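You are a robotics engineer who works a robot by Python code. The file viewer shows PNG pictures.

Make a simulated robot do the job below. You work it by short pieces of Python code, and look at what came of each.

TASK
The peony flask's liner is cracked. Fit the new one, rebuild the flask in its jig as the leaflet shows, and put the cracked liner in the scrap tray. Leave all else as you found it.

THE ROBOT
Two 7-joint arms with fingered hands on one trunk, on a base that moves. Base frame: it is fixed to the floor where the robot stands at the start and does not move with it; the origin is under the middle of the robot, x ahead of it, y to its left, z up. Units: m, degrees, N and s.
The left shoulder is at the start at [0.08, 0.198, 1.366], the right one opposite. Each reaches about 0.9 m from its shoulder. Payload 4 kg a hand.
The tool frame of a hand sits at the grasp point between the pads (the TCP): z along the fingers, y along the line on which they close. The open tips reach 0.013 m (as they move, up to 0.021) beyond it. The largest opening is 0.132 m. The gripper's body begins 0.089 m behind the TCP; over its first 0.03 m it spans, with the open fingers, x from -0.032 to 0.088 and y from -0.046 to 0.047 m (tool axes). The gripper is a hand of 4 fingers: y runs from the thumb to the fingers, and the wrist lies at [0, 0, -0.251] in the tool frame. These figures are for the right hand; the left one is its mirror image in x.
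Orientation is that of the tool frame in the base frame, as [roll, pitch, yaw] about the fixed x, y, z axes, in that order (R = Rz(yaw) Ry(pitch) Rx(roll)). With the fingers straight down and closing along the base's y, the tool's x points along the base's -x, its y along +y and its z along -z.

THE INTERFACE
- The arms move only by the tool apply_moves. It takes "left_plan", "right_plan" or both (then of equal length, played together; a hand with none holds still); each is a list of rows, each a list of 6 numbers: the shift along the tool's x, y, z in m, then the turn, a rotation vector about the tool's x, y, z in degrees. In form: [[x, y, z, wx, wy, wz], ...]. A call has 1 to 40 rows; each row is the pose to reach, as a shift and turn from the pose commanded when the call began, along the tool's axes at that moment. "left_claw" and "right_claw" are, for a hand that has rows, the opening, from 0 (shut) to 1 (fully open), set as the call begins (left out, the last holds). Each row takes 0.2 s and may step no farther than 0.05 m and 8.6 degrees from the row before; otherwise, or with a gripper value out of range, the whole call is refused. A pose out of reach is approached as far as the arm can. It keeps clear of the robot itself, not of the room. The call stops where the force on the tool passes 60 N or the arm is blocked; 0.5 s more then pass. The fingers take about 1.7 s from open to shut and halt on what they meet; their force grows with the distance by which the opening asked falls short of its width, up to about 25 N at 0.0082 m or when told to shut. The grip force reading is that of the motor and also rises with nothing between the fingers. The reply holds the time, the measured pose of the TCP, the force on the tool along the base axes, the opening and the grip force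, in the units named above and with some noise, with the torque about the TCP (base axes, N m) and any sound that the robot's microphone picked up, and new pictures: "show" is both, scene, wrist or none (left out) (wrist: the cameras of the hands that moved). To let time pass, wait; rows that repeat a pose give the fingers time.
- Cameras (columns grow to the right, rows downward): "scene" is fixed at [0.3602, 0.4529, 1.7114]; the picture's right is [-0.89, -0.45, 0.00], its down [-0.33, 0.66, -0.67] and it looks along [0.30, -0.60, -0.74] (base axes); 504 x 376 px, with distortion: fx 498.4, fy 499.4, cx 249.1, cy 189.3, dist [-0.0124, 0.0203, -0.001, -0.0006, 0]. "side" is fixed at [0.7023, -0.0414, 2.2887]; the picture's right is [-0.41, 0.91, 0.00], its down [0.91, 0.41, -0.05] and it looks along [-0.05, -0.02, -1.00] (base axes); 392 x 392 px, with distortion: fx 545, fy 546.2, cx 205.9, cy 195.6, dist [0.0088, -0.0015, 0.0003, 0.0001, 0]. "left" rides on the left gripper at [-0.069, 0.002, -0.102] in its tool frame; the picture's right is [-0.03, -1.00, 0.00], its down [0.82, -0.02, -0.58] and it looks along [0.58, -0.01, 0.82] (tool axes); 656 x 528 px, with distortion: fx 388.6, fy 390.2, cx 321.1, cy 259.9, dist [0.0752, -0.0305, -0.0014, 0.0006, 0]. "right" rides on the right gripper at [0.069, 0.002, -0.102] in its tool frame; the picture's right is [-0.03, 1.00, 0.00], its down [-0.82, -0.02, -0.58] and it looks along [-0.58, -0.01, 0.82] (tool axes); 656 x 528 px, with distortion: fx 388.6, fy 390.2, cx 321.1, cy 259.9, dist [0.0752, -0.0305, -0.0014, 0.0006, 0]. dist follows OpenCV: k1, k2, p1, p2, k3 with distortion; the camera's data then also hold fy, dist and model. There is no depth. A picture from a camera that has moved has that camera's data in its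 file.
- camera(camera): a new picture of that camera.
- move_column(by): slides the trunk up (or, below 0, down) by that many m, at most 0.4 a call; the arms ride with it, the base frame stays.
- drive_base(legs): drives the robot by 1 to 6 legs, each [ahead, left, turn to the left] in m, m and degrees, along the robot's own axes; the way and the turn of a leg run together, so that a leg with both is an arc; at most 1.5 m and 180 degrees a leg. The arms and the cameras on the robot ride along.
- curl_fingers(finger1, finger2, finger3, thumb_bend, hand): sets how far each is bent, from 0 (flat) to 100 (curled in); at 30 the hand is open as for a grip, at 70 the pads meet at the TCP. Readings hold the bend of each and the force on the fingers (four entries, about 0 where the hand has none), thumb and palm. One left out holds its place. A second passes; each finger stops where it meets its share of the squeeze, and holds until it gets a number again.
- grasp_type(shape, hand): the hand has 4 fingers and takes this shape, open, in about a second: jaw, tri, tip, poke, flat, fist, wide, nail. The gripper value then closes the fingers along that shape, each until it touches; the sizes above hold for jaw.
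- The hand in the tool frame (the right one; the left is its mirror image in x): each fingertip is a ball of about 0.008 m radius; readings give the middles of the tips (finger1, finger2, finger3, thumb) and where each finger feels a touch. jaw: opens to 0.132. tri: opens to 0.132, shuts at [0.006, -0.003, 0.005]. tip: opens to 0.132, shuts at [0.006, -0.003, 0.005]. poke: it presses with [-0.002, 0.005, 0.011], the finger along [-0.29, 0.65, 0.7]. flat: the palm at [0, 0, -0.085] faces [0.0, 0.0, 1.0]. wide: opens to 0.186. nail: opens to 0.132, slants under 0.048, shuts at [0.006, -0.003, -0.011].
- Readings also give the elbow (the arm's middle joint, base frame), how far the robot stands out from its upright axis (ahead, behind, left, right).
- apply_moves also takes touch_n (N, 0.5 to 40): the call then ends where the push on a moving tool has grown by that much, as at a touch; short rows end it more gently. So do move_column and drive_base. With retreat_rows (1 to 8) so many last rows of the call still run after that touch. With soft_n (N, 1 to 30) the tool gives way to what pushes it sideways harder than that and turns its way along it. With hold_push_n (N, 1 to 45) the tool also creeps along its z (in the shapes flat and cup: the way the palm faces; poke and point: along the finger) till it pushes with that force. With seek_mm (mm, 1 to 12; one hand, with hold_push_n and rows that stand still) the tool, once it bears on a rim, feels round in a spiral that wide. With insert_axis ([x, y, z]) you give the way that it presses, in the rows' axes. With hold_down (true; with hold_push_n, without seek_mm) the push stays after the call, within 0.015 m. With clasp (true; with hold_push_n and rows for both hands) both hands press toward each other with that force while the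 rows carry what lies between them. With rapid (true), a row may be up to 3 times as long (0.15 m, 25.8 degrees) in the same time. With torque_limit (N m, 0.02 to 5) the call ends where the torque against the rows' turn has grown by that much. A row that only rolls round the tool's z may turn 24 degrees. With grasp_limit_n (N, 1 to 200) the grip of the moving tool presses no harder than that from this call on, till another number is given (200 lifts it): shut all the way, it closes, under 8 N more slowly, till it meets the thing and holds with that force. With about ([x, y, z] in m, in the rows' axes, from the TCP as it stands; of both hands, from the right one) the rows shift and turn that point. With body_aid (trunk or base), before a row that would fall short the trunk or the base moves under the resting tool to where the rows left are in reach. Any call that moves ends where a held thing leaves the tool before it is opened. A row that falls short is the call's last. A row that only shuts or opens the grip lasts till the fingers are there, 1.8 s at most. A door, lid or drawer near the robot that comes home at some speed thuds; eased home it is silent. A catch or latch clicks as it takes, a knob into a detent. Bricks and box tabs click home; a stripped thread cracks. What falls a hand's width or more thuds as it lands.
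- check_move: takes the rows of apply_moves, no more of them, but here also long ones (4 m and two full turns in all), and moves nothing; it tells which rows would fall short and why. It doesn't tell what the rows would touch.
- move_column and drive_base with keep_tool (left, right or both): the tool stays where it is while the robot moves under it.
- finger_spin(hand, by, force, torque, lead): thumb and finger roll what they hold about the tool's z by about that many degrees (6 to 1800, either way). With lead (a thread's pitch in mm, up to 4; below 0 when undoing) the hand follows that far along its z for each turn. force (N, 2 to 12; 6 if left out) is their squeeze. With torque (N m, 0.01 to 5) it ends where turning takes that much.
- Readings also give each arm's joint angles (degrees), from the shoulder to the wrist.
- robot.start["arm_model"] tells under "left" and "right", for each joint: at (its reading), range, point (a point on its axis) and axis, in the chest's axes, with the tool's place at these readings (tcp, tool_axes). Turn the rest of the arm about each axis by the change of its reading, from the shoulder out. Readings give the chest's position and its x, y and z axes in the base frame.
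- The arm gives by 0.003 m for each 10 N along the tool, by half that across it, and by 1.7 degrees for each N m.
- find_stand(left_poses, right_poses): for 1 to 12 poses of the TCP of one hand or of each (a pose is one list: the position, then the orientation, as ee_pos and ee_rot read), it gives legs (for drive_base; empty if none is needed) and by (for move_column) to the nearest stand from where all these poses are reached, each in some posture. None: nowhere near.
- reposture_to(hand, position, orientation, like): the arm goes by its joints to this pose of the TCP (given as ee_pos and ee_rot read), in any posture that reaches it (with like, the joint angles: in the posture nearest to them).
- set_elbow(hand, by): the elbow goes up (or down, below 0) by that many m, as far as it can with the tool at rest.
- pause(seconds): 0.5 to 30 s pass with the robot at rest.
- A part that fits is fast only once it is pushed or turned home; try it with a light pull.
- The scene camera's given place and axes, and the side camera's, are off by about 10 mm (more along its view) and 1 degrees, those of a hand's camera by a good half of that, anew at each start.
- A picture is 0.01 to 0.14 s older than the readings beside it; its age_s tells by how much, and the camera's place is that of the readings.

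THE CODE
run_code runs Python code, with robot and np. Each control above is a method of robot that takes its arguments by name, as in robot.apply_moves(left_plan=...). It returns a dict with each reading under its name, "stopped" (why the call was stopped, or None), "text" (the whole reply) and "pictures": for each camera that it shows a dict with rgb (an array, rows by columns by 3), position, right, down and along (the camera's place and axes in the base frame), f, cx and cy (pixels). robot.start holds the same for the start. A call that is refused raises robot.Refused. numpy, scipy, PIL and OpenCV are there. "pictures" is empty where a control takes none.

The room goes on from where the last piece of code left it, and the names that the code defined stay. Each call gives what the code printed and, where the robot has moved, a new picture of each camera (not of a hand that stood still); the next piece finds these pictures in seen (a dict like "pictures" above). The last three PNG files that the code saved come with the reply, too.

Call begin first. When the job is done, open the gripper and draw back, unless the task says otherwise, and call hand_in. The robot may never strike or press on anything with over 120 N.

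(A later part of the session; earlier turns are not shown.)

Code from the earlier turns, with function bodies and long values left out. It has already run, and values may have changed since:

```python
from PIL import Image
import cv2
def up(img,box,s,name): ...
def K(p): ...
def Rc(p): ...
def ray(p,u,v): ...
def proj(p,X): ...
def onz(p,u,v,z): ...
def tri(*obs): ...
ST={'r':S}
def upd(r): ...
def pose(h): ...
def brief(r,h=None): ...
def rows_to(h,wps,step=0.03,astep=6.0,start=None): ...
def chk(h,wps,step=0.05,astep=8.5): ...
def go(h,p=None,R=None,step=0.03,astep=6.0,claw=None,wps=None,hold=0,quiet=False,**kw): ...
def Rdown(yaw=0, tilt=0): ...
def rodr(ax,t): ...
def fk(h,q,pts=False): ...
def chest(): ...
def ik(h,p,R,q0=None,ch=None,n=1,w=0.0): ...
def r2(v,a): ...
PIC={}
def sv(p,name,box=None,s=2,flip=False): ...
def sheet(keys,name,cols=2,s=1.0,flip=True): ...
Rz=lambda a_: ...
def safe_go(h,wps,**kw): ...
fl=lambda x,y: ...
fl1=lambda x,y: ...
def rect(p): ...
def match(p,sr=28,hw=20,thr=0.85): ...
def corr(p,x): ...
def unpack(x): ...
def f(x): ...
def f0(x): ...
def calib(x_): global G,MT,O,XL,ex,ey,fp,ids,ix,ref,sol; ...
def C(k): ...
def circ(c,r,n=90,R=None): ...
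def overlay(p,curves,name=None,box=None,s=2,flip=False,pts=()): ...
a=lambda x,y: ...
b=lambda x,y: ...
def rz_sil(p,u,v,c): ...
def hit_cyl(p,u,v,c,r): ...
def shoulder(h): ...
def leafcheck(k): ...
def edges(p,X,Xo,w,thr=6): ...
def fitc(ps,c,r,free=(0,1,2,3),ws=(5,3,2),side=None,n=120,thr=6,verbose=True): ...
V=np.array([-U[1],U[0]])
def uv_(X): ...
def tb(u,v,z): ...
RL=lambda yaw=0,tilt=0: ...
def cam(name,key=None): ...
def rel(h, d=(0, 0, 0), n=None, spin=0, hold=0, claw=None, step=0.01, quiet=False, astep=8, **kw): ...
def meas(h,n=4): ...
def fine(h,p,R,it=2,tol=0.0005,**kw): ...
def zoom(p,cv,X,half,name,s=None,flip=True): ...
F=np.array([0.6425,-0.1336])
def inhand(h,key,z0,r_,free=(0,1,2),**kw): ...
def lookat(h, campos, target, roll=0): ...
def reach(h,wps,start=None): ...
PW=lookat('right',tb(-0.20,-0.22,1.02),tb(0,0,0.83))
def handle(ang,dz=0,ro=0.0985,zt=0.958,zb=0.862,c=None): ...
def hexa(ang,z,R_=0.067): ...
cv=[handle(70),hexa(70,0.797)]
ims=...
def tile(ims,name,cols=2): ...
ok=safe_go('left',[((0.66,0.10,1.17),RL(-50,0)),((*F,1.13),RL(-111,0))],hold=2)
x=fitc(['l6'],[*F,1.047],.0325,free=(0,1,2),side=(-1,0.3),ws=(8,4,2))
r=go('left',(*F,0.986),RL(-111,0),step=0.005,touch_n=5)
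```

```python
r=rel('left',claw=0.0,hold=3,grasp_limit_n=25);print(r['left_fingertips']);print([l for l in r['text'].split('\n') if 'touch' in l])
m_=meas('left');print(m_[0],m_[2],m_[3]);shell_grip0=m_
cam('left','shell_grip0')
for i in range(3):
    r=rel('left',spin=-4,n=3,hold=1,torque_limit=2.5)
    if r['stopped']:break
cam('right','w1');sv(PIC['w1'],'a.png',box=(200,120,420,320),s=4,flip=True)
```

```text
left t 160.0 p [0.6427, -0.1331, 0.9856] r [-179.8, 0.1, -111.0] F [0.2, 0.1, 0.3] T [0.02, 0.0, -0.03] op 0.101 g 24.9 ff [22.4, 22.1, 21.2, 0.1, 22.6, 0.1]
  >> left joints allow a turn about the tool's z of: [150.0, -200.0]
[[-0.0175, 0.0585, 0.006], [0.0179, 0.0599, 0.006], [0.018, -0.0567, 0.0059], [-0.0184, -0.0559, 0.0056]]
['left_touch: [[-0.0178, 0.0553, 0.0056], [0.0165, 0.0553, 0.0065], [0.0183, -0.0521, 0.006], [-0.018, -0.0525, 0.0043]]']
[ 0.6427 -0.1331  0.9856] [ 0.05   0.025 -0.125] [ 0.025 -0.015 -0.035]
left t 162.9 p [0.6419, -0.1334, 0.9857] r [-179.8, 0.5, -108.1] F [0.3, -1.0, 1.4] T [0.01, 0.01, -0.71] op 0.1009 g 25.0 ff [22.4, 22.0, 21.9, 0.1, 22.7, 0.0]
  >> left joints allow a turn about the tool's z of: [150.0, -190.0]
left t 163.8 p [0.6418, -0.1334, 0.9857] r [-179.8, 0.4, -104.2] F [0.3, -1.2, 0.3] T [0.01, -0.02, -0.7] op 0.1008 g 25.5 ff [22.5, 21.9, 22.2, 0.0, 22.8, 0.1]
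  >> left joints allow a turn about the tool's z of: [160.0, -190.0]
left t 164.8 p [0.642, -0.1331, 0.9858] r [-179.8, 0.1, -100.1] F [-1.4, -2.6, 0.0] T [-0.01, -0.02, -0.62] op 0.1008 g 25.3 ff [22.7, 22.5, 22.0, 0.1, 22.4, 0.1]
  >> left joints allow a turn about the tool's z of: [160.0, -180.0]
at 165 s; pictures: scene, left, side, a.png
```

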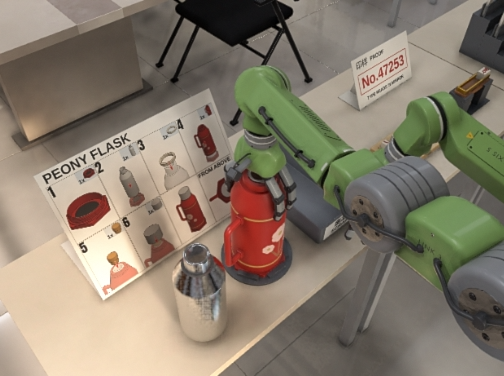

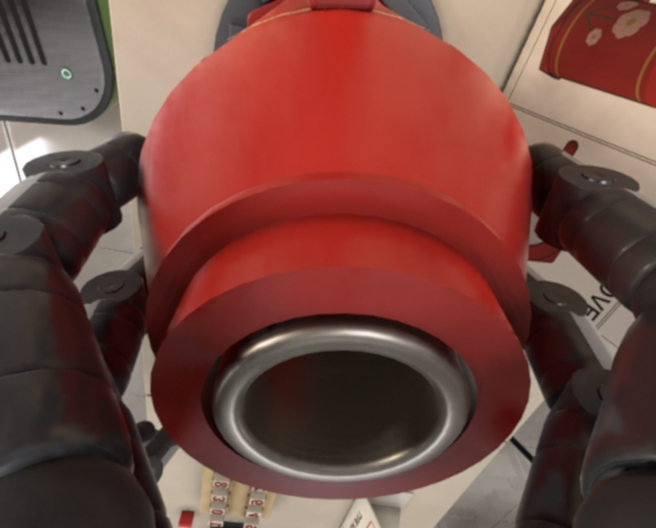

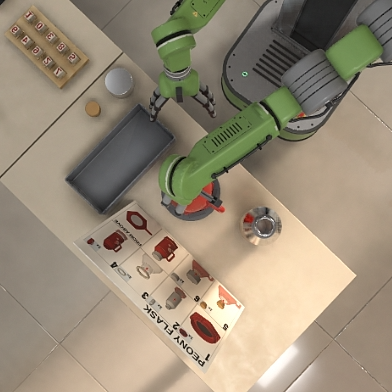

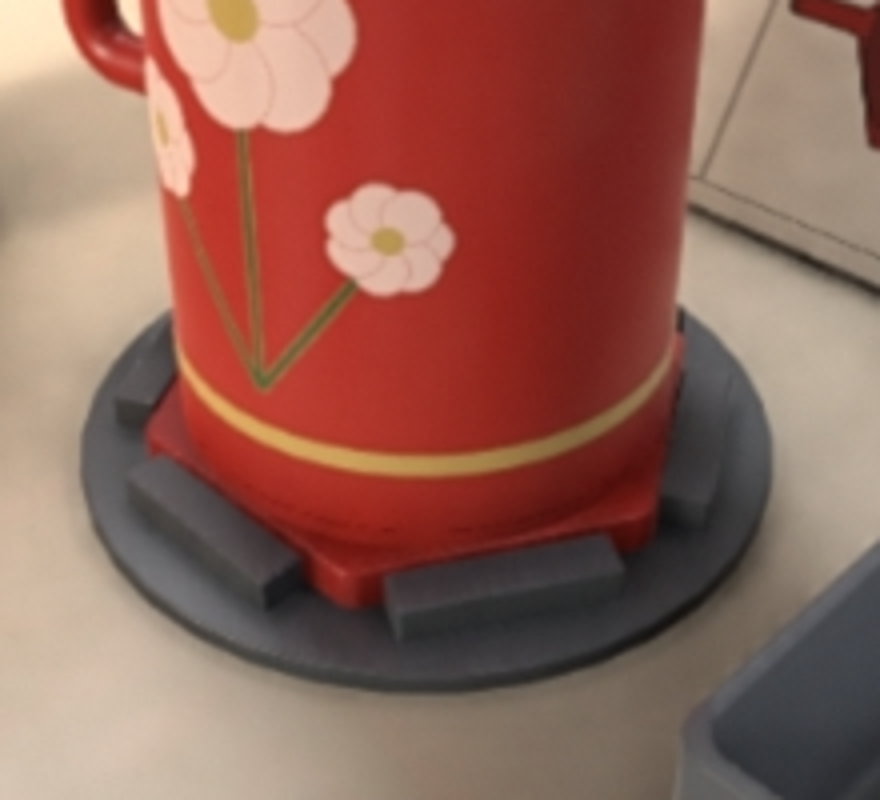

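```python
LOG=[]
def turnstep(ang,dz=0,tl=2.0,dxy=(0,0)):
    r=rel('left',(dxy[0],dxy[1],dz),spin=-ang,n=max(2,int(abs(ang)/5)),hold=3,torque_limit=tl,quiet=True)
    p=r['left_ee_pos'];print('yaw %.1f'%r['left_ee_rot'][2],r['left_ee_rot'][:2],p,'F',r['left_contact_force'],'T',r['left_wrist_torque'],[l for l in r['text'].split('\n') if 'heard' in l or 'reach' in l or 'allow' in l])
    LOG.append((r['left_ee_rot'][2],p[2],r['left_contact_force'][2],r['left_wrist_torque'][2]));return r
r=ST['r']
for i in range(8):
    fz=r['left_contact_force'][2];fxy=np.array(r['left_contact_force'][:2])
    r=turnstep(20,dz=float(np.clip((fz+1)*0.0002,-0.001,0.001))+0.0002,dxy=np.clip(fxy*0.0001,-.001,.001))
    if r['stopped'] or np.linalg.norm(r['left_contact_force'])>20:break
cam('right','w2');sv(PIC['w2'],'a.png',box=(200,120,420,320),s=4,flip=True)
```

```text
yaw -79.1 [-179.7, 0.1] [0.6419, -0.133, 0.986] F [-0.6, 1.7, 0.4] T [0.05, 0.0, -0.01] ["left joints allow a turn about the tool's z of: [180.0, -160.0]"]
yaw -59.1 [-179.8, 0.2] [0.642, -0.1333, 0.9874] F [-0.8, 2.4, 0.8] T [0.02, 0.04, -0.05] ["left joints allow a turn about the tool's z of: [200.0, -140.0]"]
yaw -39.1 [-179.8, 0.4] [0.6422, -0.1331, 0.9879] F [-1.5, 1.2, -2.3] T [0.02, 0.06, -0.03] ["left joints allow a turn about the tool's z of: [220.0, -130.0]"]
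yaw -19.1 [-179.9, 0.0] [0.6408, -0.1322, 0.9872] F [-2.9, 2.7, -0.9] T [0.17, 0.06, -0.06] ["left joints allow a turn about the tool's z of: [240.0, -110.0]"]
yaw 1.0 [-179.9, -0.1] [0.6404, -0.1324, 0.9875] F [-2.6, 2.4, -1.1] T [0.16, 0.11, -0.08] ["left joints allow a turn about the tool's z of: [260.0, -90.0]"]
yaw 20.6 [-179.8, 0.1] [0.6398, -0.1337, 0.9882] F [-3.4, 1.0, -0.4] T [0.13, 0.13, -0.1] ["left joints allow a turn about the tool's z of: [280.0, -70.0]"]
yaw 41.2 [-179.8, -0.3] [0.6389, -0.1331, 0.988] F [-3.4, -0.4, -0.7] T [-0.08, 0.08, -0.09] ["left joints allow a turn about the tool's z of: [300.0, -50.0]"]
yaw 60.8 [-179.7, 0.1] [0.639, -0.1332, 0.9883] F [-2.3, -1.8, -0.3] T [-0.03, 0.15, -0.05] ["left joints allow a turn about the tool's z of: [320.0, -30.0]"]
at 180 s; pictures: scene, left, side, a.png
```

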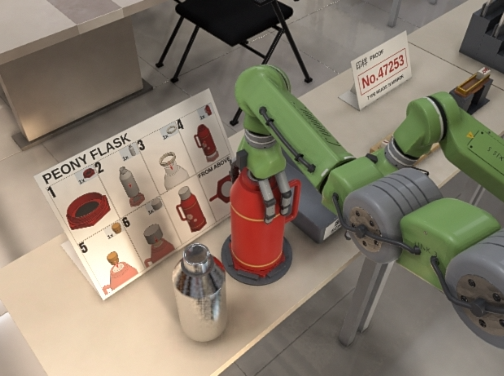

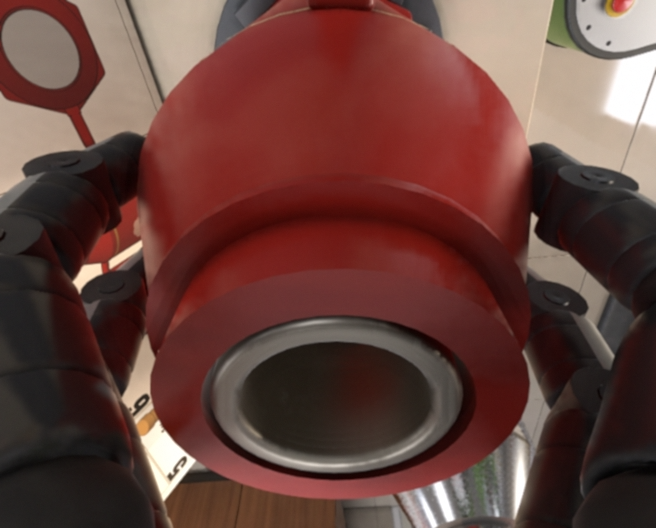

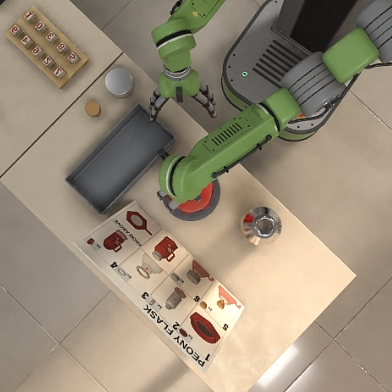

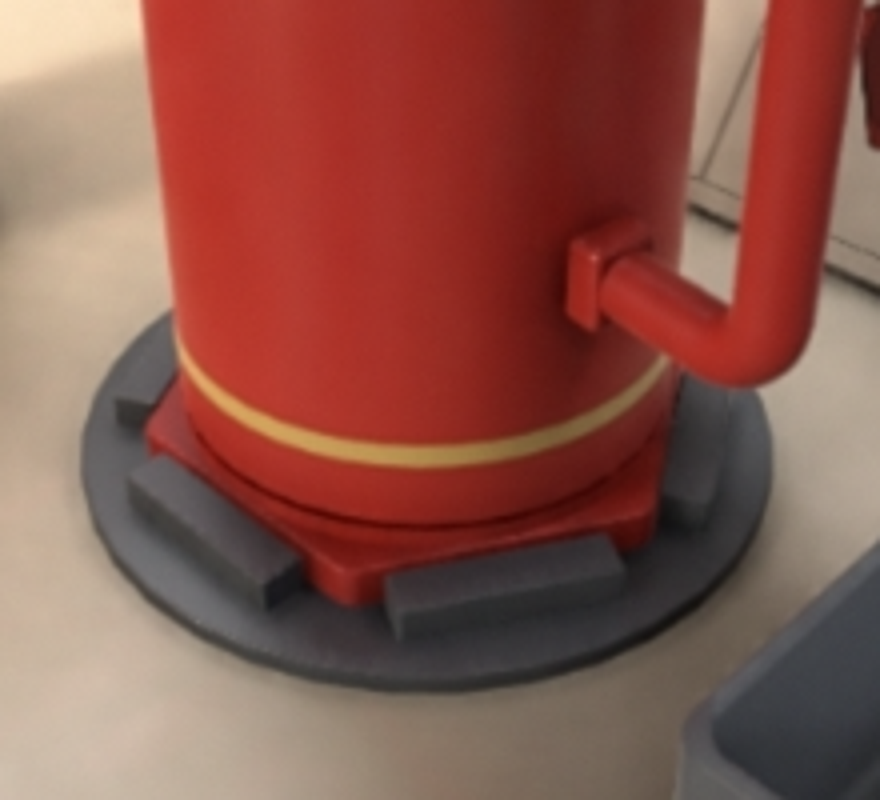

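```python
r=turnstep(9,dz=0.0001,dxy=(0.002,0))
m_=meas('left');print(m_[0],m_[1].as_euler('xyz',degrees=True),m_[2],m_[3])
for i in range(2):
    rel('left',(0,0,0.001),n=2,hold=2,quiet=True);m_=meas('left',2);print(m_[0],m_[2],m_[3])
cam('right','w3');sv(PIC['w3'],'a.png',box=(200,120,420,320),s=4,flip=True)
```

```text
yaw 70.1 [-179.5, 0.0] [0.6418, -0.1335, 0.99] F [-4.1, 0.0, -0.1] T [-0.02, 0.23, -0.09] ["left joints allow a turn about the tool's z of: [330.0, -20.0]"]
[ 0.6418 -0.1335  0.99  ] [-179.5    0.    70.1] [-3.725 -0.55  -0.475] [-0.0175  0.25   -0.115 ]
[ 0.6418 -0.1331  0.9901] [-2.6  -0.75 -2.  ] [-0.05   0.23  -0.075]
[ 0.6422 -0.1323  0.99  ] [-2.65  0.1  -3.35] [-0.055  0.255 -0.08 ]
at 188 s; pictures: scene, left, side, a.png
```

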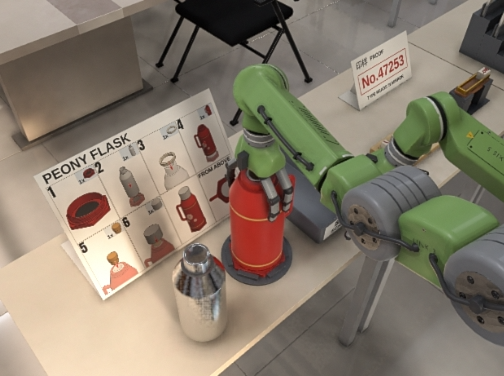

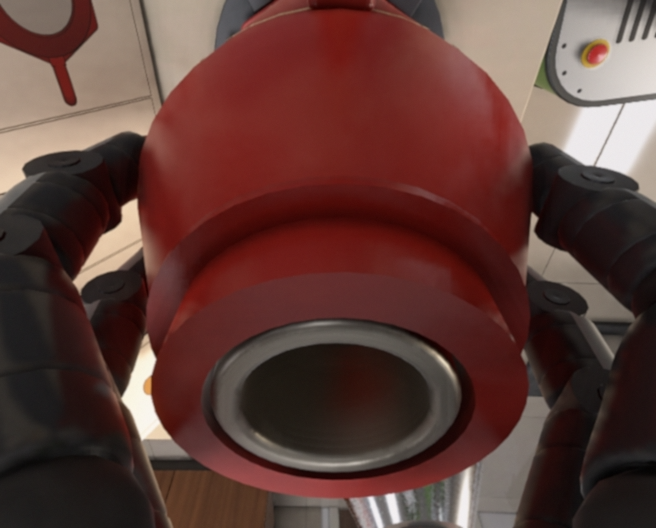

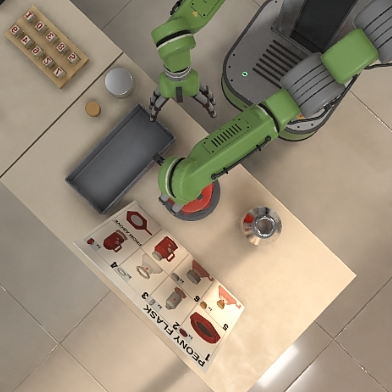

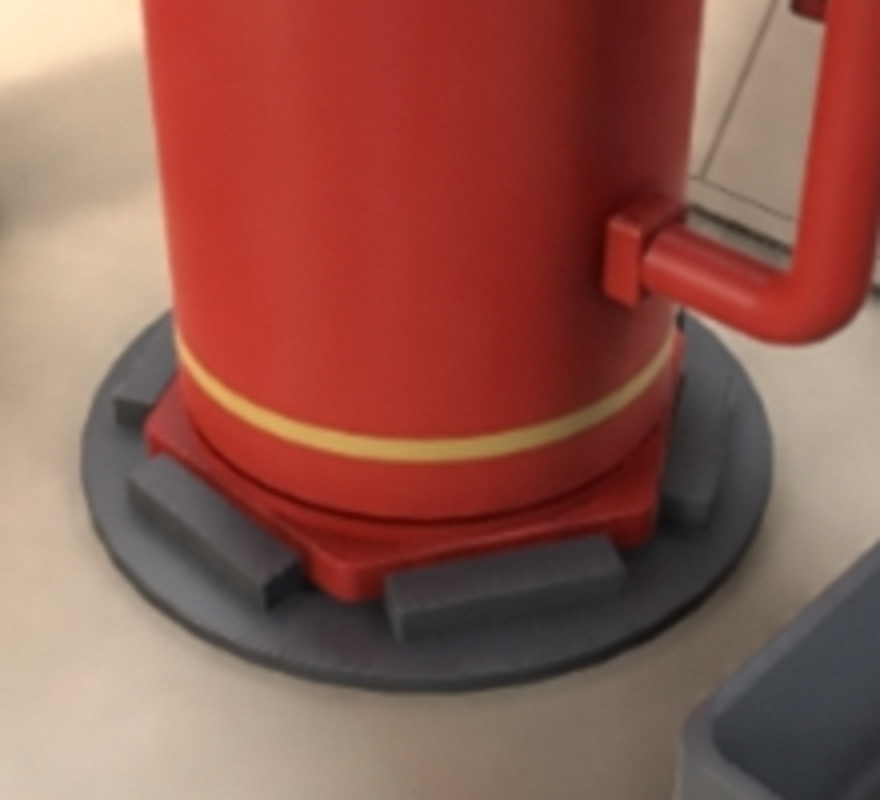

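```python
rel('left',(0,0,-0.003),n=3,hold=2,quiet=True);m_=meas('left',2);print(m_[0],m_[2],m_[3])
def regrip(yaw,z):
    rel('left',claw=1.0,hold=2,quiet=True)
    p,R=pose('left');y0=R.as_euler('xyz',degrees=True)[2]
    go('left',(*F,z+0.035),RL(y0,0),step=0.012,quiet=True)
    r=rel('left',spin=(y0-yaw)%360 if y0>yaw else -((yaw-y0)%360),astep=12,hold=1,quiet=True)
    go('left',(*F,z+0.012),RL(yaw,0),step=0.008,hold=2,quiet=True,touch_n=6)
    r=go('left',(*F,z),RL(yaw,0),step=0.004,hold=2,touch_n=6)
    if r['stopped']: return None
    r=rel('left',claw=0.0,hold=3,grasp_limit_n=25);print(r['left_fingertips']);return r
r=regrip(-111,0.988)
cam('right','w4');sv(PIC['w4'],'a.png',box=(200,120,420,320),s=4,flip=True)
```

```text
[ 0.6402 -0.1331  0.9891] [-4.1 -1.1  0.8] [-0.005  0.21  -0.08 ]
left t 200.6 p [0.6428, -0.1351, 0.9882] r [179.9, 0.3, -111.1] F [1.6, 0.0, -0.1] T [0.02, 0.02, 0.02] op 0.1319 g 0.1 ff [0.0, 0.0, 0.1, 0.1, 0.1, 0.0]
  >> left joints allow a turn about the tool's z of: [150.0, -200.0]
left t 203.0 p [0.6426, -0.1351, 0.9884] r [179.9, 0.4, -111.1] F [-1.7, 0.7, 0.0] T [0.03, -0.04, -0.01] op 0.1005 g 24.8 ff [22.5, 21.8, 21.4, 0.0, 21.5, 0.0]
  >> left joints allow a turn about the tool's z of: [150.0, -200.0]
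[[-0.0179, 0.0606, 0.006], [0.018, 0.0596, 0.0059], [0.0179, -0.056, 0.0061], [-0.0191, -0.0552, 0.0064]]
at 203 s; pictures: scene, left, side, a.png
```

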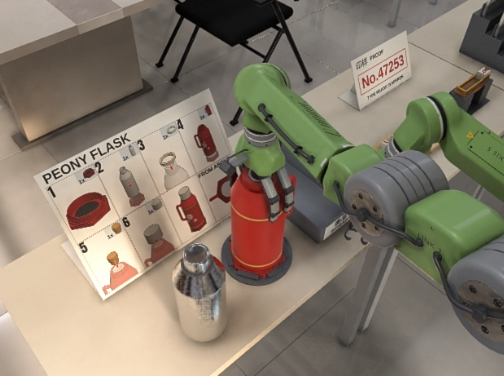

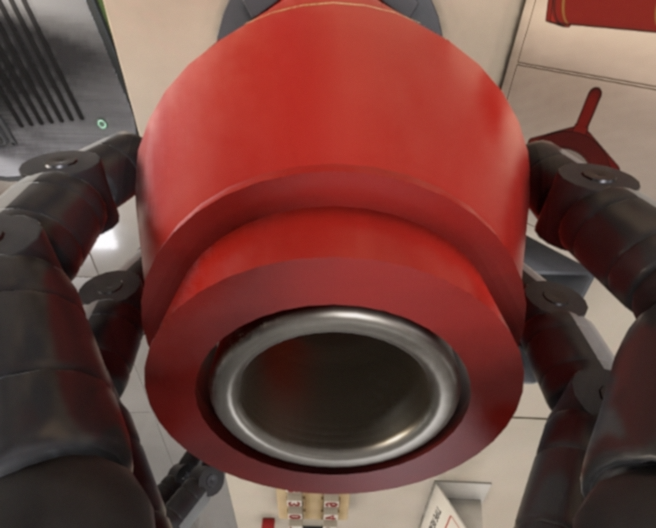

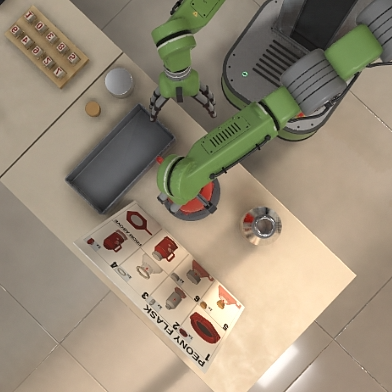

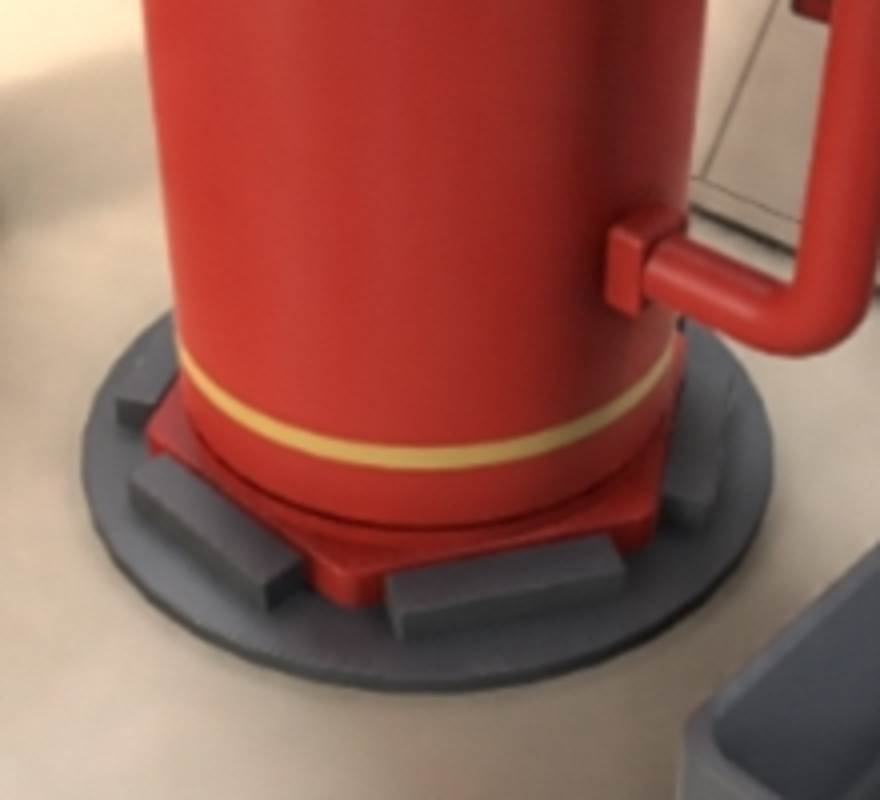

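```python
def ecc(h='left'):
    t=np.array(ST['r'][h+'_fingertips'])[:,:2]
    A=np.c_[2*t,np.ones(4)];s=np.linalg.lstsq(A,(t**2).sum(1),rcond=None)[0];return s[:2]
def turnstep(ang,dz=0,tl=2.0,dxy=(0,0),ab=(0,0),**kw):
    r=rel('left',(dxy[0],dxy[1],dz),spin=-ang,n=max(2,int(abs(ang)/5)),hold=3,torque_limit=tl,quiet=True,about=[float(ab[0]),float(ab[1]),0.],**kw)
    p=r['left_ee_pos'];print('yaw %.1f'%r['left_ee_rot'][2],r['left_ee_rot'][:2],p,'F',r['left_contact_force'],'T',r['left_wrist_torque'],[l for l in r['text'].split('\n') if 'heard' in l or 'reach' in l])
    LOG.append((r['left_ee_rot'][2],p[2],r['left_contact_force'][2],r['left_wrist_torque'][2]));return r
AB=(0,0.002)
r=ST['r']
for i in range(9):
    fz=r['left_contact_force'][2];fxy=np.array(r['left_contact_force'][:2])
    r=turnstep(20,dz=float(np.clip((fz+1.5)*0.0002,-0.001,0.001))+0.00025,dxy=np.clip(fxy*0.00005,-.001,.001),ab=AB)
    if r['stopped'] or np.linalg.norm(r['left_contact_force'])>20:break
cam('right','w5');sv(PIC['w5'],'a.png',box=(200,120,420,320),s=4,flip=True)
```

```text
yaw -91.2 [179.9, 0.3] [0.6414, -0.1335, 0.9898] F [1.0, -0.3, 0.6] T [0.04, -0.03, -0.01] []
yaw -71.1 [179.8, 0.4] [0.6425, -0.1329, 0.9892] F [1.9, -0.9, 0.0] T [-0.01, -0.03, -0.04] []
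yaw -50.8 [180.0, 0.4] [0.6422, -0.133, 0.9891] F [0.7, 0.8, 0.9] T [0.01, 0.05, 0.05] []
yaw -31.2 [180.0, 0.5] [0.6413, -0.1323, 0.9907] F [-0.2, -0.4, -2.7] T [-0.02, 0.0, -0.03] []
yaw -10.8 [-179.9, 0.4] [0.6399, -0.1318, 0.9909] F [-0.4, 0.2, -1.7] T [-0.07, 0.05, -0.06] []
yaw 9.1 [-180.0, 0.2] [0.6412, -0.1321, 0.9906] F [-0.8, 0.8, -2.9] T [-0.08, 0.06, -0.05] []
yaw 29.0 [-180.0, 0.0] [0.6383, -0.1314, 0.9908] F [-0.1, 0.3, 0.1] T [-0.08, 0.01, -0.04] []
yaw 49.2 [-179.9, 0.2] [0.6386, -0.1323, 0.9905] F [-0.7, 1.2, -2.2] T [-0.03, 0.0, -0.05] []
yaw 69.3 [-180.0, 0.2] [0.639, -0.1333, 0.9907] F [-0.5, 1.1, -1.4] T [-0.06, -0.1, -0.01] []
at 217 s; pictures: scene, left, side, a.png
```

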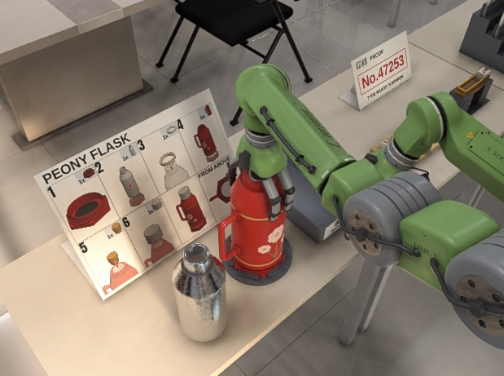

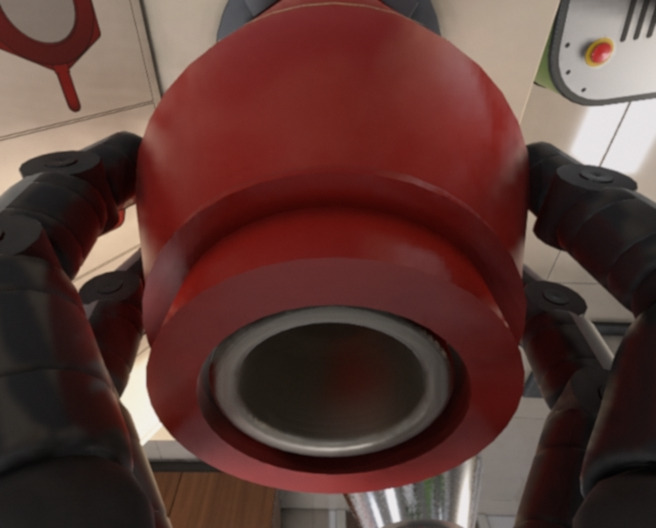

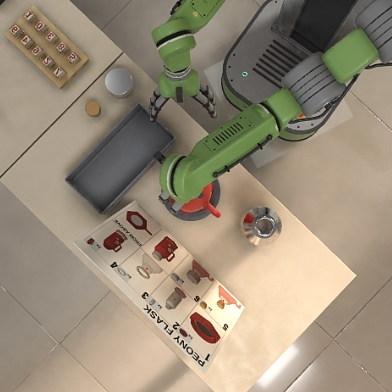

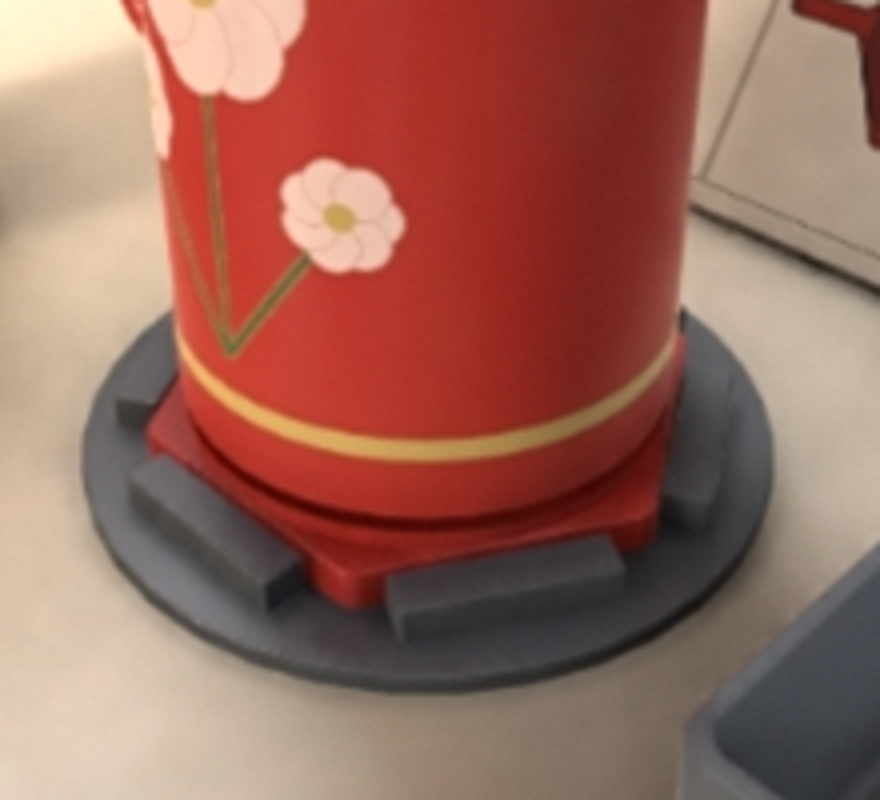

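```python
def foot(key):
    cam('right',key);return cv2.resize(PIC[key]['rgb'][130:250,210:410][::-1,::-1],None,fx=4,fy=4,interpolation=cv2.INTER_CUBIC)
ims=[foot('t0')]
for i in range(3):
    rel('left',(0,0,0.001),n=2,hold=2,quiet=True);m_=meas('left',2);print(m_[0],m_[2],m_[3]);ims.append(foot('t1'))
tile(ims,'a.png')
```

```text
[ 0.6388 -0.1332  0.9907] [-0.5  -0.35 -3.15] [-0.075 -0.135 -0.05 ]
[ 0.6391 -0.1338  0.991 ] [-0.45  0.95 -4.5 ] [-0.005 -0.07  -0.055]
[ 0.6407 -0.1323  0.9923] [ 0.4  -0.35 -8.05] [ 0.01   0.035 -0.04 ]
at 223 s; pictures: scene, side, a.png
```

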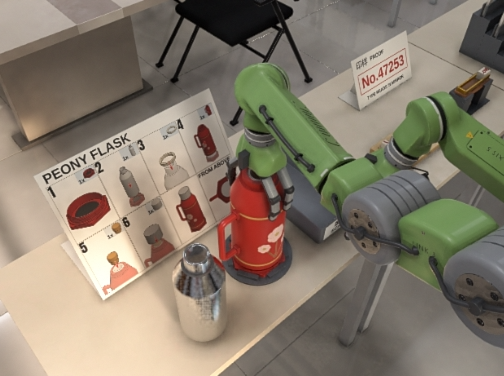

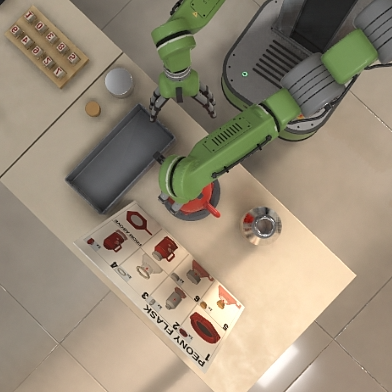

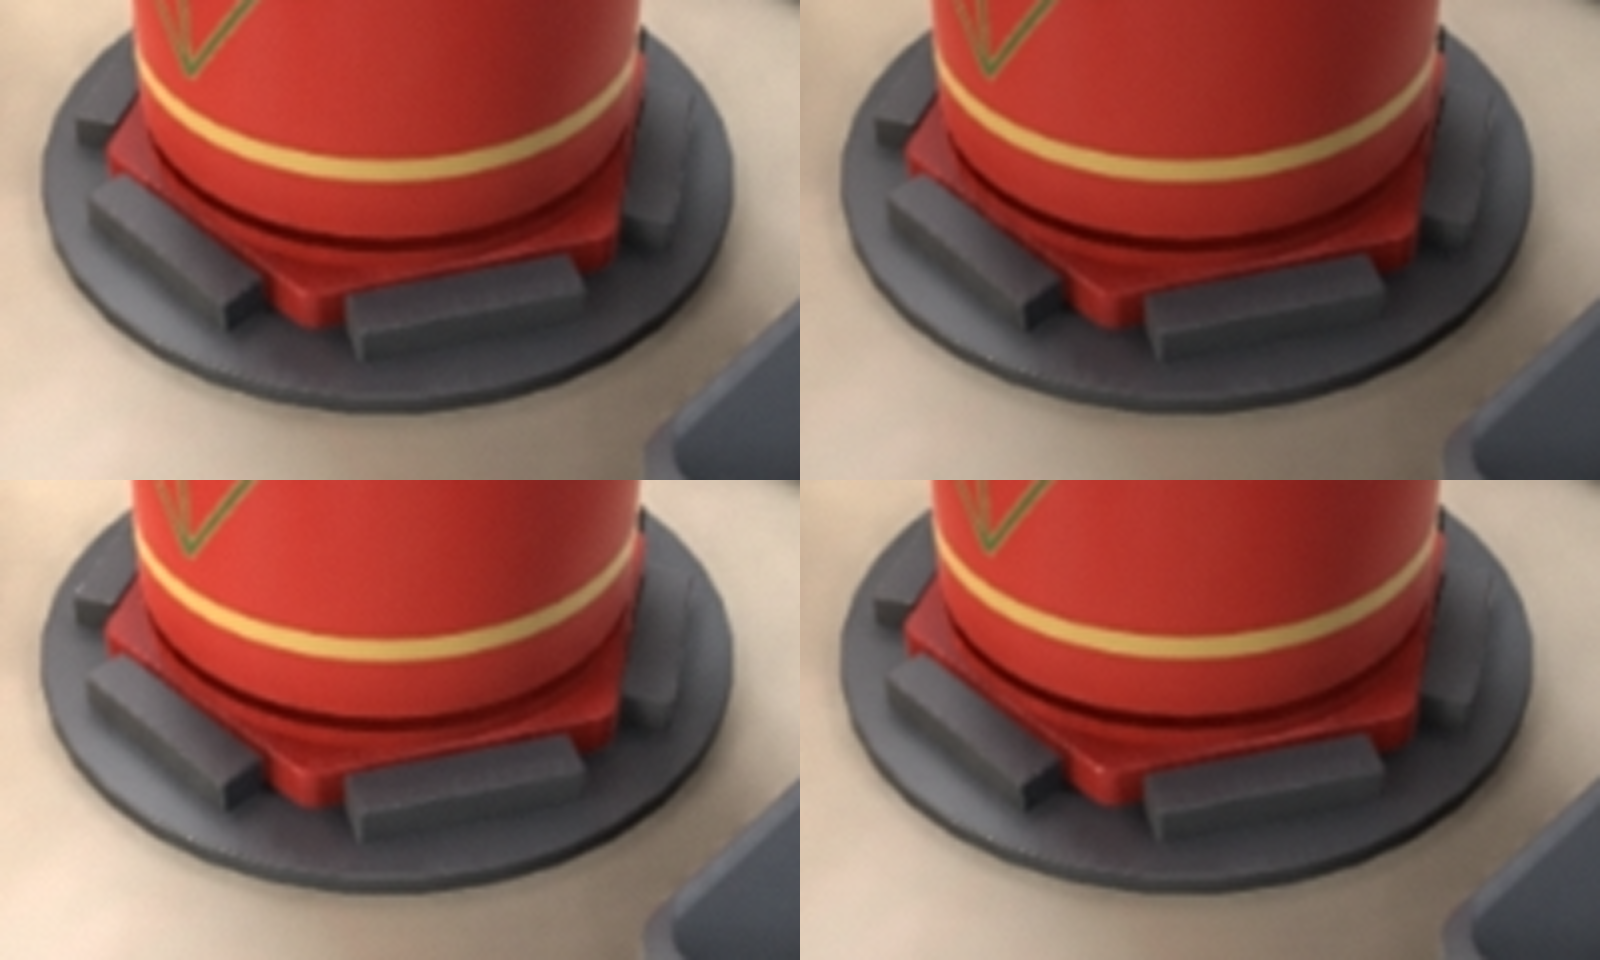

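```python
rel('left',(0,0,-0.0035),n=3,hold=2,quiet=True);m_=meas('left',2);print(m_[0],m_[2],m_[3])
FL=np.array([0.6412,-0.1332])
def regrip(yaw,z,c=None):
    c=FL if c is None else c
    rel('left',claw=1.0,hold=2,quiet=True)
    p,R=pose('left');y0=R.as_euler('xyz',degrees=True)[2]
    go('left',(*c,z+0.035),RL(y0,0),step=0.012,quiet=True)
    r=rel('left',spin=(y0-yaw),astep=12,hold=1,quiet=True)
    go('left',(*c,z+0.012),RL(yaw,0),step=0.008,hold=2,quiet=True,touch_n=6)
    r=go('left',(*c,z),RL(yaw,0),step=0.004,hold=2,touch_n=6)
    if r['stopped']: return None
    r=rel('left',claw=0.0,hold=3,grasp_limit_n=25);print(r['left_fingertips']);return r
def tipy():
    v=[]
    for i in range(3):
        r=upd(robot.pause(seconds=0.5));v.append(np.array(r['left_fingertips'])[:,1].mean())
    return float(np.mean(v))
def half(sgn=1,ftarget=-3.5,n=9,tl=2.0):
    r=ST['r'];ab=(0,tipy());print('about',ab)
    for i in range(n):
        fz=r['left_contact_force'][2];fxy=np.array(r['left_contact_force'][:2])
        r=turnstep(20*sgn,dz=float(np.clip((fz-ftarget)*0.00022,-0.001,0.001))+0.00022*sgn,dxy=np.clip(fxy*0.00005,-.001,.001),ab=ab,tl=tl)
        if r['stopped'] or np.linalg.norm(r['left_contact_force'])>20:break
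    return r
if regrip(-111,0.990): r=half()
tile([foot('w6')],'a.png',1)
```

```text
[ 0.6399 -0.1327  0.9921] [-1.15  1.5  -0.55] [-0.015 -0.03  -0.04 ]
left t 235.2 p [0.6386, -0.1344, 0.9892] r [179.9, 0.2, -110.6] F [-0.7, -0.7, 0.0] T [-0.01, -0.08, 0.0] op 0.1318 g 0.1 ff [0.1, 0.0, 0.0, 0.0, 0.0, 0.0]
  >> left joints allow a turn about the tool's z of: [150.0, -200.0]
left t 237.2 p [0.6384, -0.1344, 0.9892] r [180.0, 0.3, -110.6] F [-1.0, 0.0, 0.0] T [0.0, -0.02, -0.03] op 0.1 g 25.0 ff [22.5, 23.1, 21.5, 0.1, 22.5, 0.0]
  >> left joints allow a turn about the tool's z of: [150.0, -200.0]
[[-0.0182, 0.057, 0.0054], [0.0183, 0.0565, 0.0055], [0.0174, -0.0596, 0.0058], [-0.0181, -0.0589, 0.0058]]
about (0, -0.0012499999999999994)
yaw -90.6 [179.7, 0.2] [0.6386, -0.1346, 0.9897] F [-3.1, 0.2, -1.7] T [0.06, 0.04, -0.08] []
yaw -71.1 [179.8, 0.3] [0.6402, -0.1331, 0.989] F [-1.2, 2.0, -2.8] T [0.03, -0.02, -0.02] []
yaw -50.9 [179.8, 0.4] [0.6406, -0.1335, 0.9894] F [-1.6, 0.7, -1.3] T [0.03, 0.04, -0.02] []
yaw -30.8 [179.9, 0.3] [0.6389, -0.1338, 0.9908] F [-1.1, -0.2, -1.6] T [0.07, -0.02, 0.01] []
yaw -10.8 [179.9, 0.3] [0.6394, -0.1342, 0.9912] F [-0.9, -0.7, -2.9] T [-0.02, 0.01, 0.01] []
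yaw 9.4 [179.8, 0.4] [0.6406, -0.1351, 0.991] F [-1.1, -1.2, -1.8] T [-0.09, -0.01, 0.0] []
yaw 29.4 [179.9, 0.3] [0.6403, -0.1351, 0.9912] F [-1.7, -1.2, -2.6] T [0.02, 0.02, -0.03] []
yaw 49.2 [-179.9, 0.2] [0.6419, -0.1337, 0.9915] F [0.1, -1.0, -5.5] T [-0.08, 0.01, 0.02] []
yaw 69.0 [-180.0, 0.4] [0.6417, -0.134, 0.9914] F [-0.1, -1.0, -3.5] T [-0.07, -0.06, 0.01] []
at 255 s; pictures: scene, side, a.png
```

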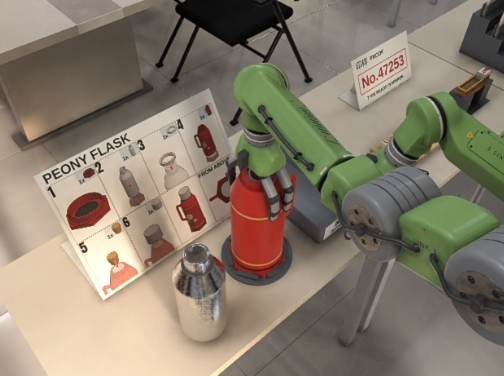

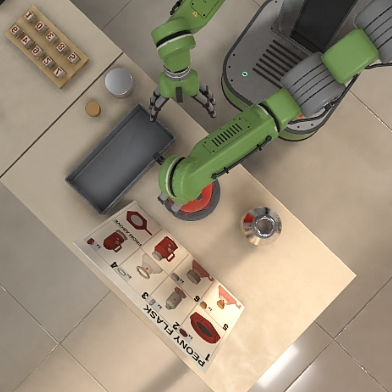

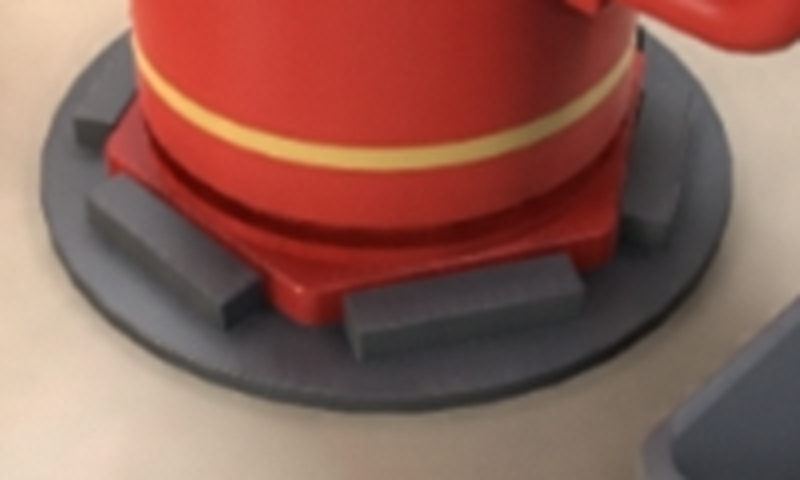

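```python
def lifttest(n=3):
    ims=[foot('t0')];tot=0
    for i in range(n):
        rel('left',(0,0,0.001),n=2,hold=2,quiet=True);tot+=0.001;m_=meas('left',2);print(m_[0],m_[2],m_[3]);ims.append(foot('t1'))
        if m_[2][2]<-6.5: break
    tile(ims,'a.png');return tot,m_[2][2]
tot,fz=lifttest()
```

```text
[ 0.642  -0.1337  0.9916] [-0.35 -0.9  -5.1 ] [-0.07  -0.03  -0.035]
[ 0.6431 -0.1322  0.993 ] [ 0.4  -0.4  -6.35] [-0.02 -0.1  -0.01]
[ 0.6432 -0.1321  0.9933] [ 0.05  0.15 -7.95] [-0.08 -0.06 -0.05]
at 262 s; pictures: scene, side, a.png
```

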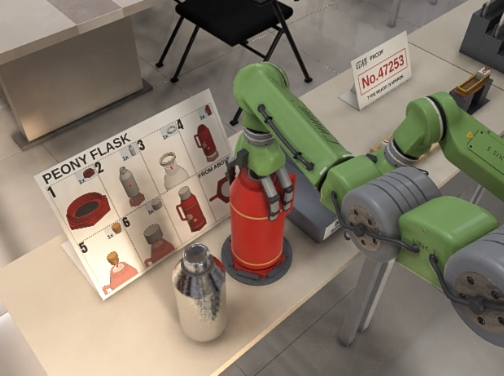

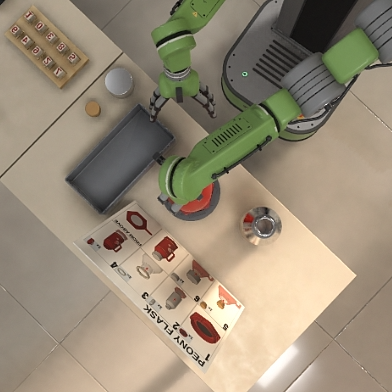

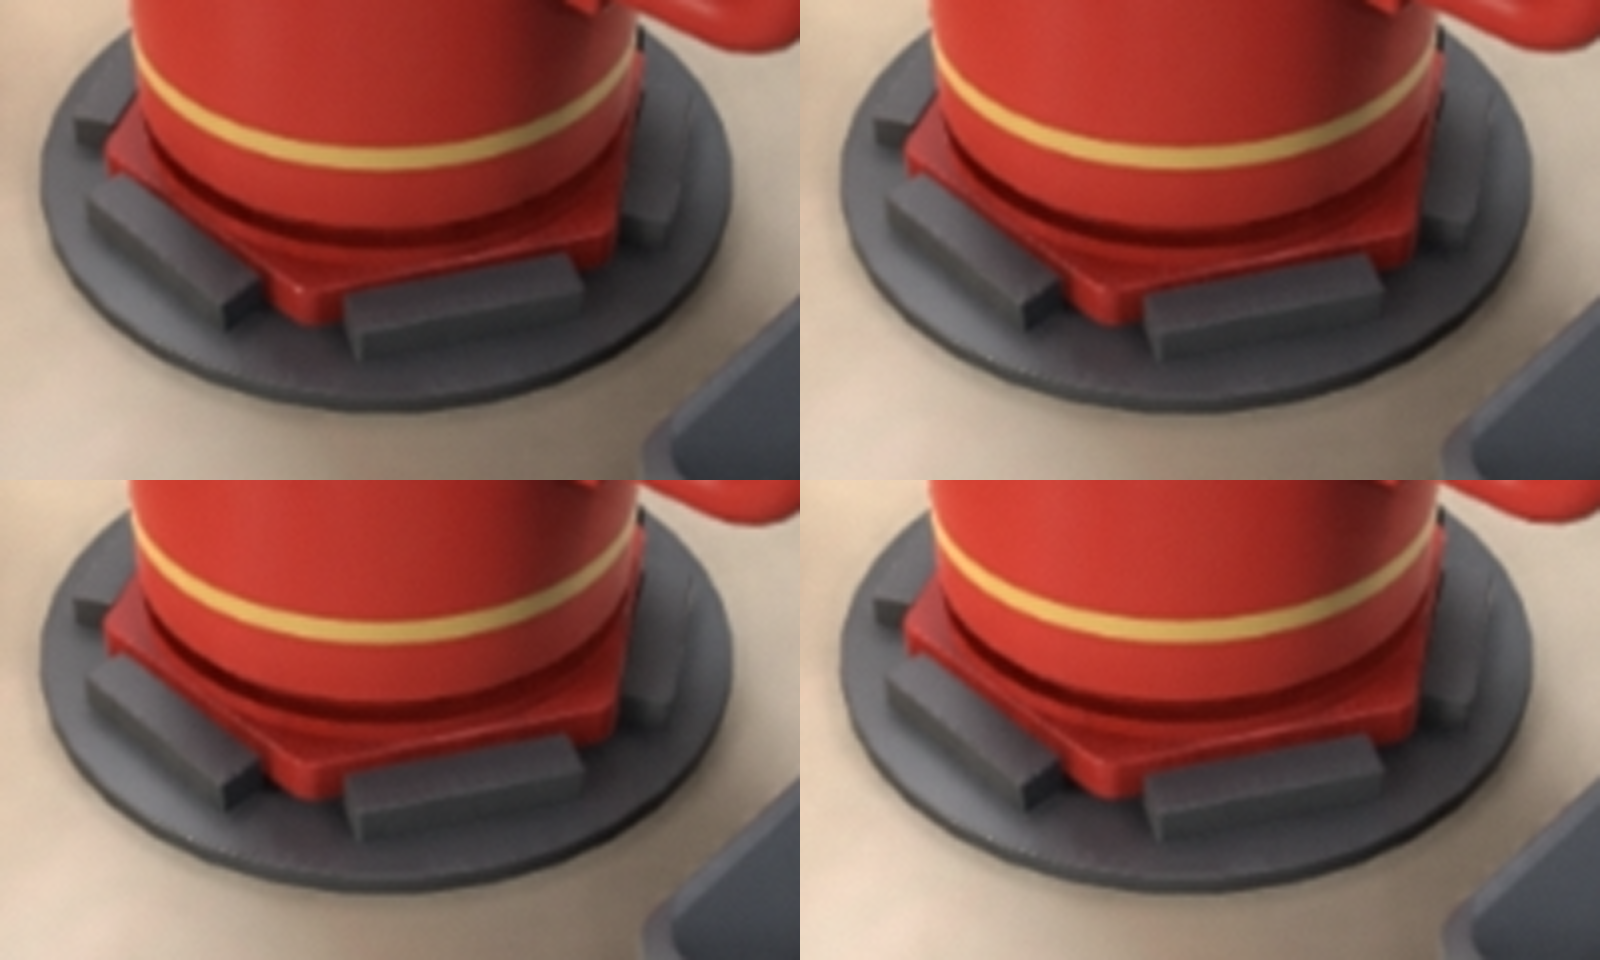

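```python
def settle():
    for i in range(6):
        m_=meas('left',1)
        if m_[2][2]>-1.5: break
        rel('left',(0,0,-min(0.002,-m_[2][2]*0.0003+0.0003)),n=2,hold=2,quiet=True)
    print('settled',m_[0],m_[2])
settle()
if regrip(-111,0.992): r=half()
tile([foot('w7')],'a.png',1)
```

```text
settled [ 0.6416 -0.1331  0.9907] [-1.1 -2.  -0.7]
left t 275.3 p [0.6384, -0.132, 0.9916] r [-179.8, -0.2, -111.2] F [-0.9, 0.5, -0.4] T [0.0, -0.03, 0.01] op 0.1315 g 0.0 ff [0.1, 0.0, 0.0, 0.1, 0.0, 0.0]
  >> left joints allow a turn about the tool's z of: [150.0, -200.0]
left t 277.6 p [0.6388, -0.1323, 0.9916] r [-179.7, -0.2, -111.3] F [0.7, -0.5, 0.2] T [0.03, -0.04, -0.07] op 0.1014 g 25.0 ff [21.6, 22.0, 21.5, 0.0, 22.5, 0.0]
  >> left joints allow a turn about the tool's z of: [150.0, -200.0]
[[-0.0182, 0.0574, 0.0058], [0.0177, 0.0574, 0.0057], [0.0183, -0.0602, 0.0052], [-0.0191, -0.0594, 0.0058]]
about (0, -0.0011999999999999997)
yaw -91.1 [-179.8, 0.0] [0.6385, -0.1342, 0.9915] F [0.7, -0.5, 0.6] T [0.02, 0.01, 0.01] []
yaw -71.4 [180.0, 0.0] [0.639, -0.1342, 0.992] F [-0.8, -1.3, -3.3] T [-0.07, 0.04, -0.02] []
yaw -51.5 [-179.9, 0.1] [0.6389, -0.1336, 0.9925] F [-0.4, -2.3, -2.9] T [-0.1, 0.02, -0.04] []
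yaw -31.4 [180.0, 0.1] [0.6401, -0.1343, 0.9944] F [-1.2, -2.4, -2.1] T [-0.14, 0.04, -0.03] []
yaw -11.1 [180.0, 0.1] [0.6403, -0.1347, 0.9946] F [0.1, -1.7, -3.1] T [-0.07, 0.01, -0.04] []
yaw 8.5 [-179.9, -0.1] [0.64, -0.1346, 0.9927] F [0.5, -1.7, -4.2] T [-0.05, -0.02, -0.05] []
yaw 28.6 [-179.9, -0.2] [0.6405, -0.1347, 0.9929] F [0.3, -1.6, -2.8] T [-0.08, -0.04, -0.01] []
yaw 48.6 [179.9, 0.0] [0.6417, -0.1345, 0.9932] F [0.4, -1.2, -4.0] T [-0.07, -0.04, -0.02] []
yaw 68.7 [179.8, 0.0] [0.6413, -0.1339, 0.9939] F [-0.4, -0.3, -4.6] T [-0.02, 0.16, -0.01] []
at 295 s; pictures: scene, side, a.png
```

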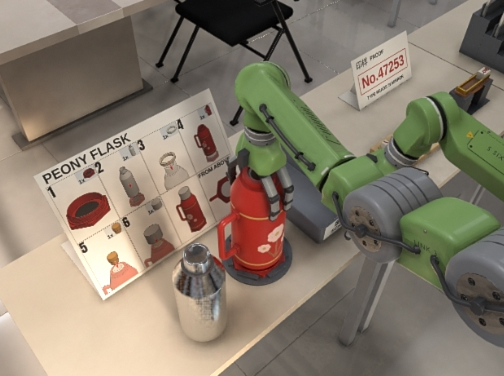

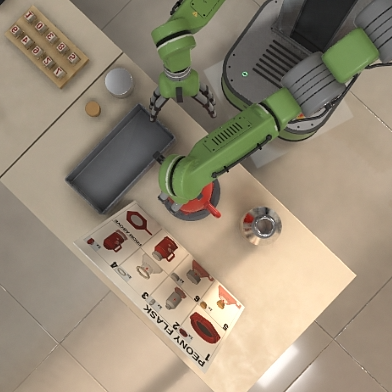

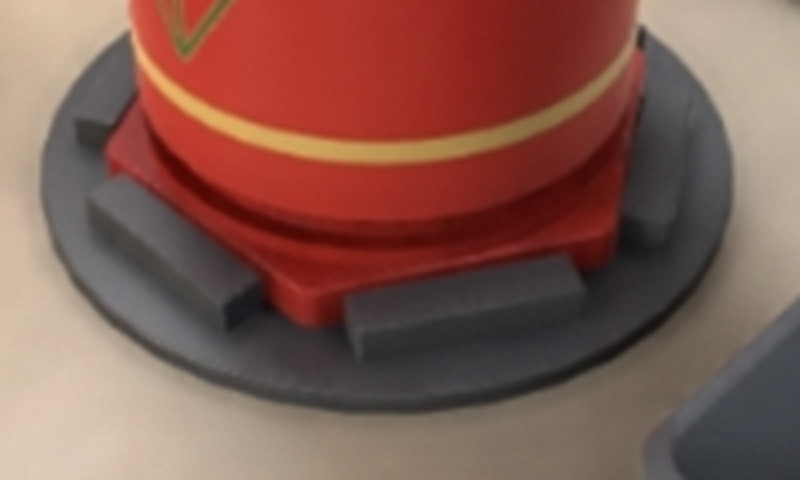

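```python
tot,fz=lifttest()
```

```text
[ 0.641  -0.1336  0.9942] [-0.1   0.05 -6.95] [-0.01  0.09 -0.01]
at 297 s; pictures: scene, side, a.png
```

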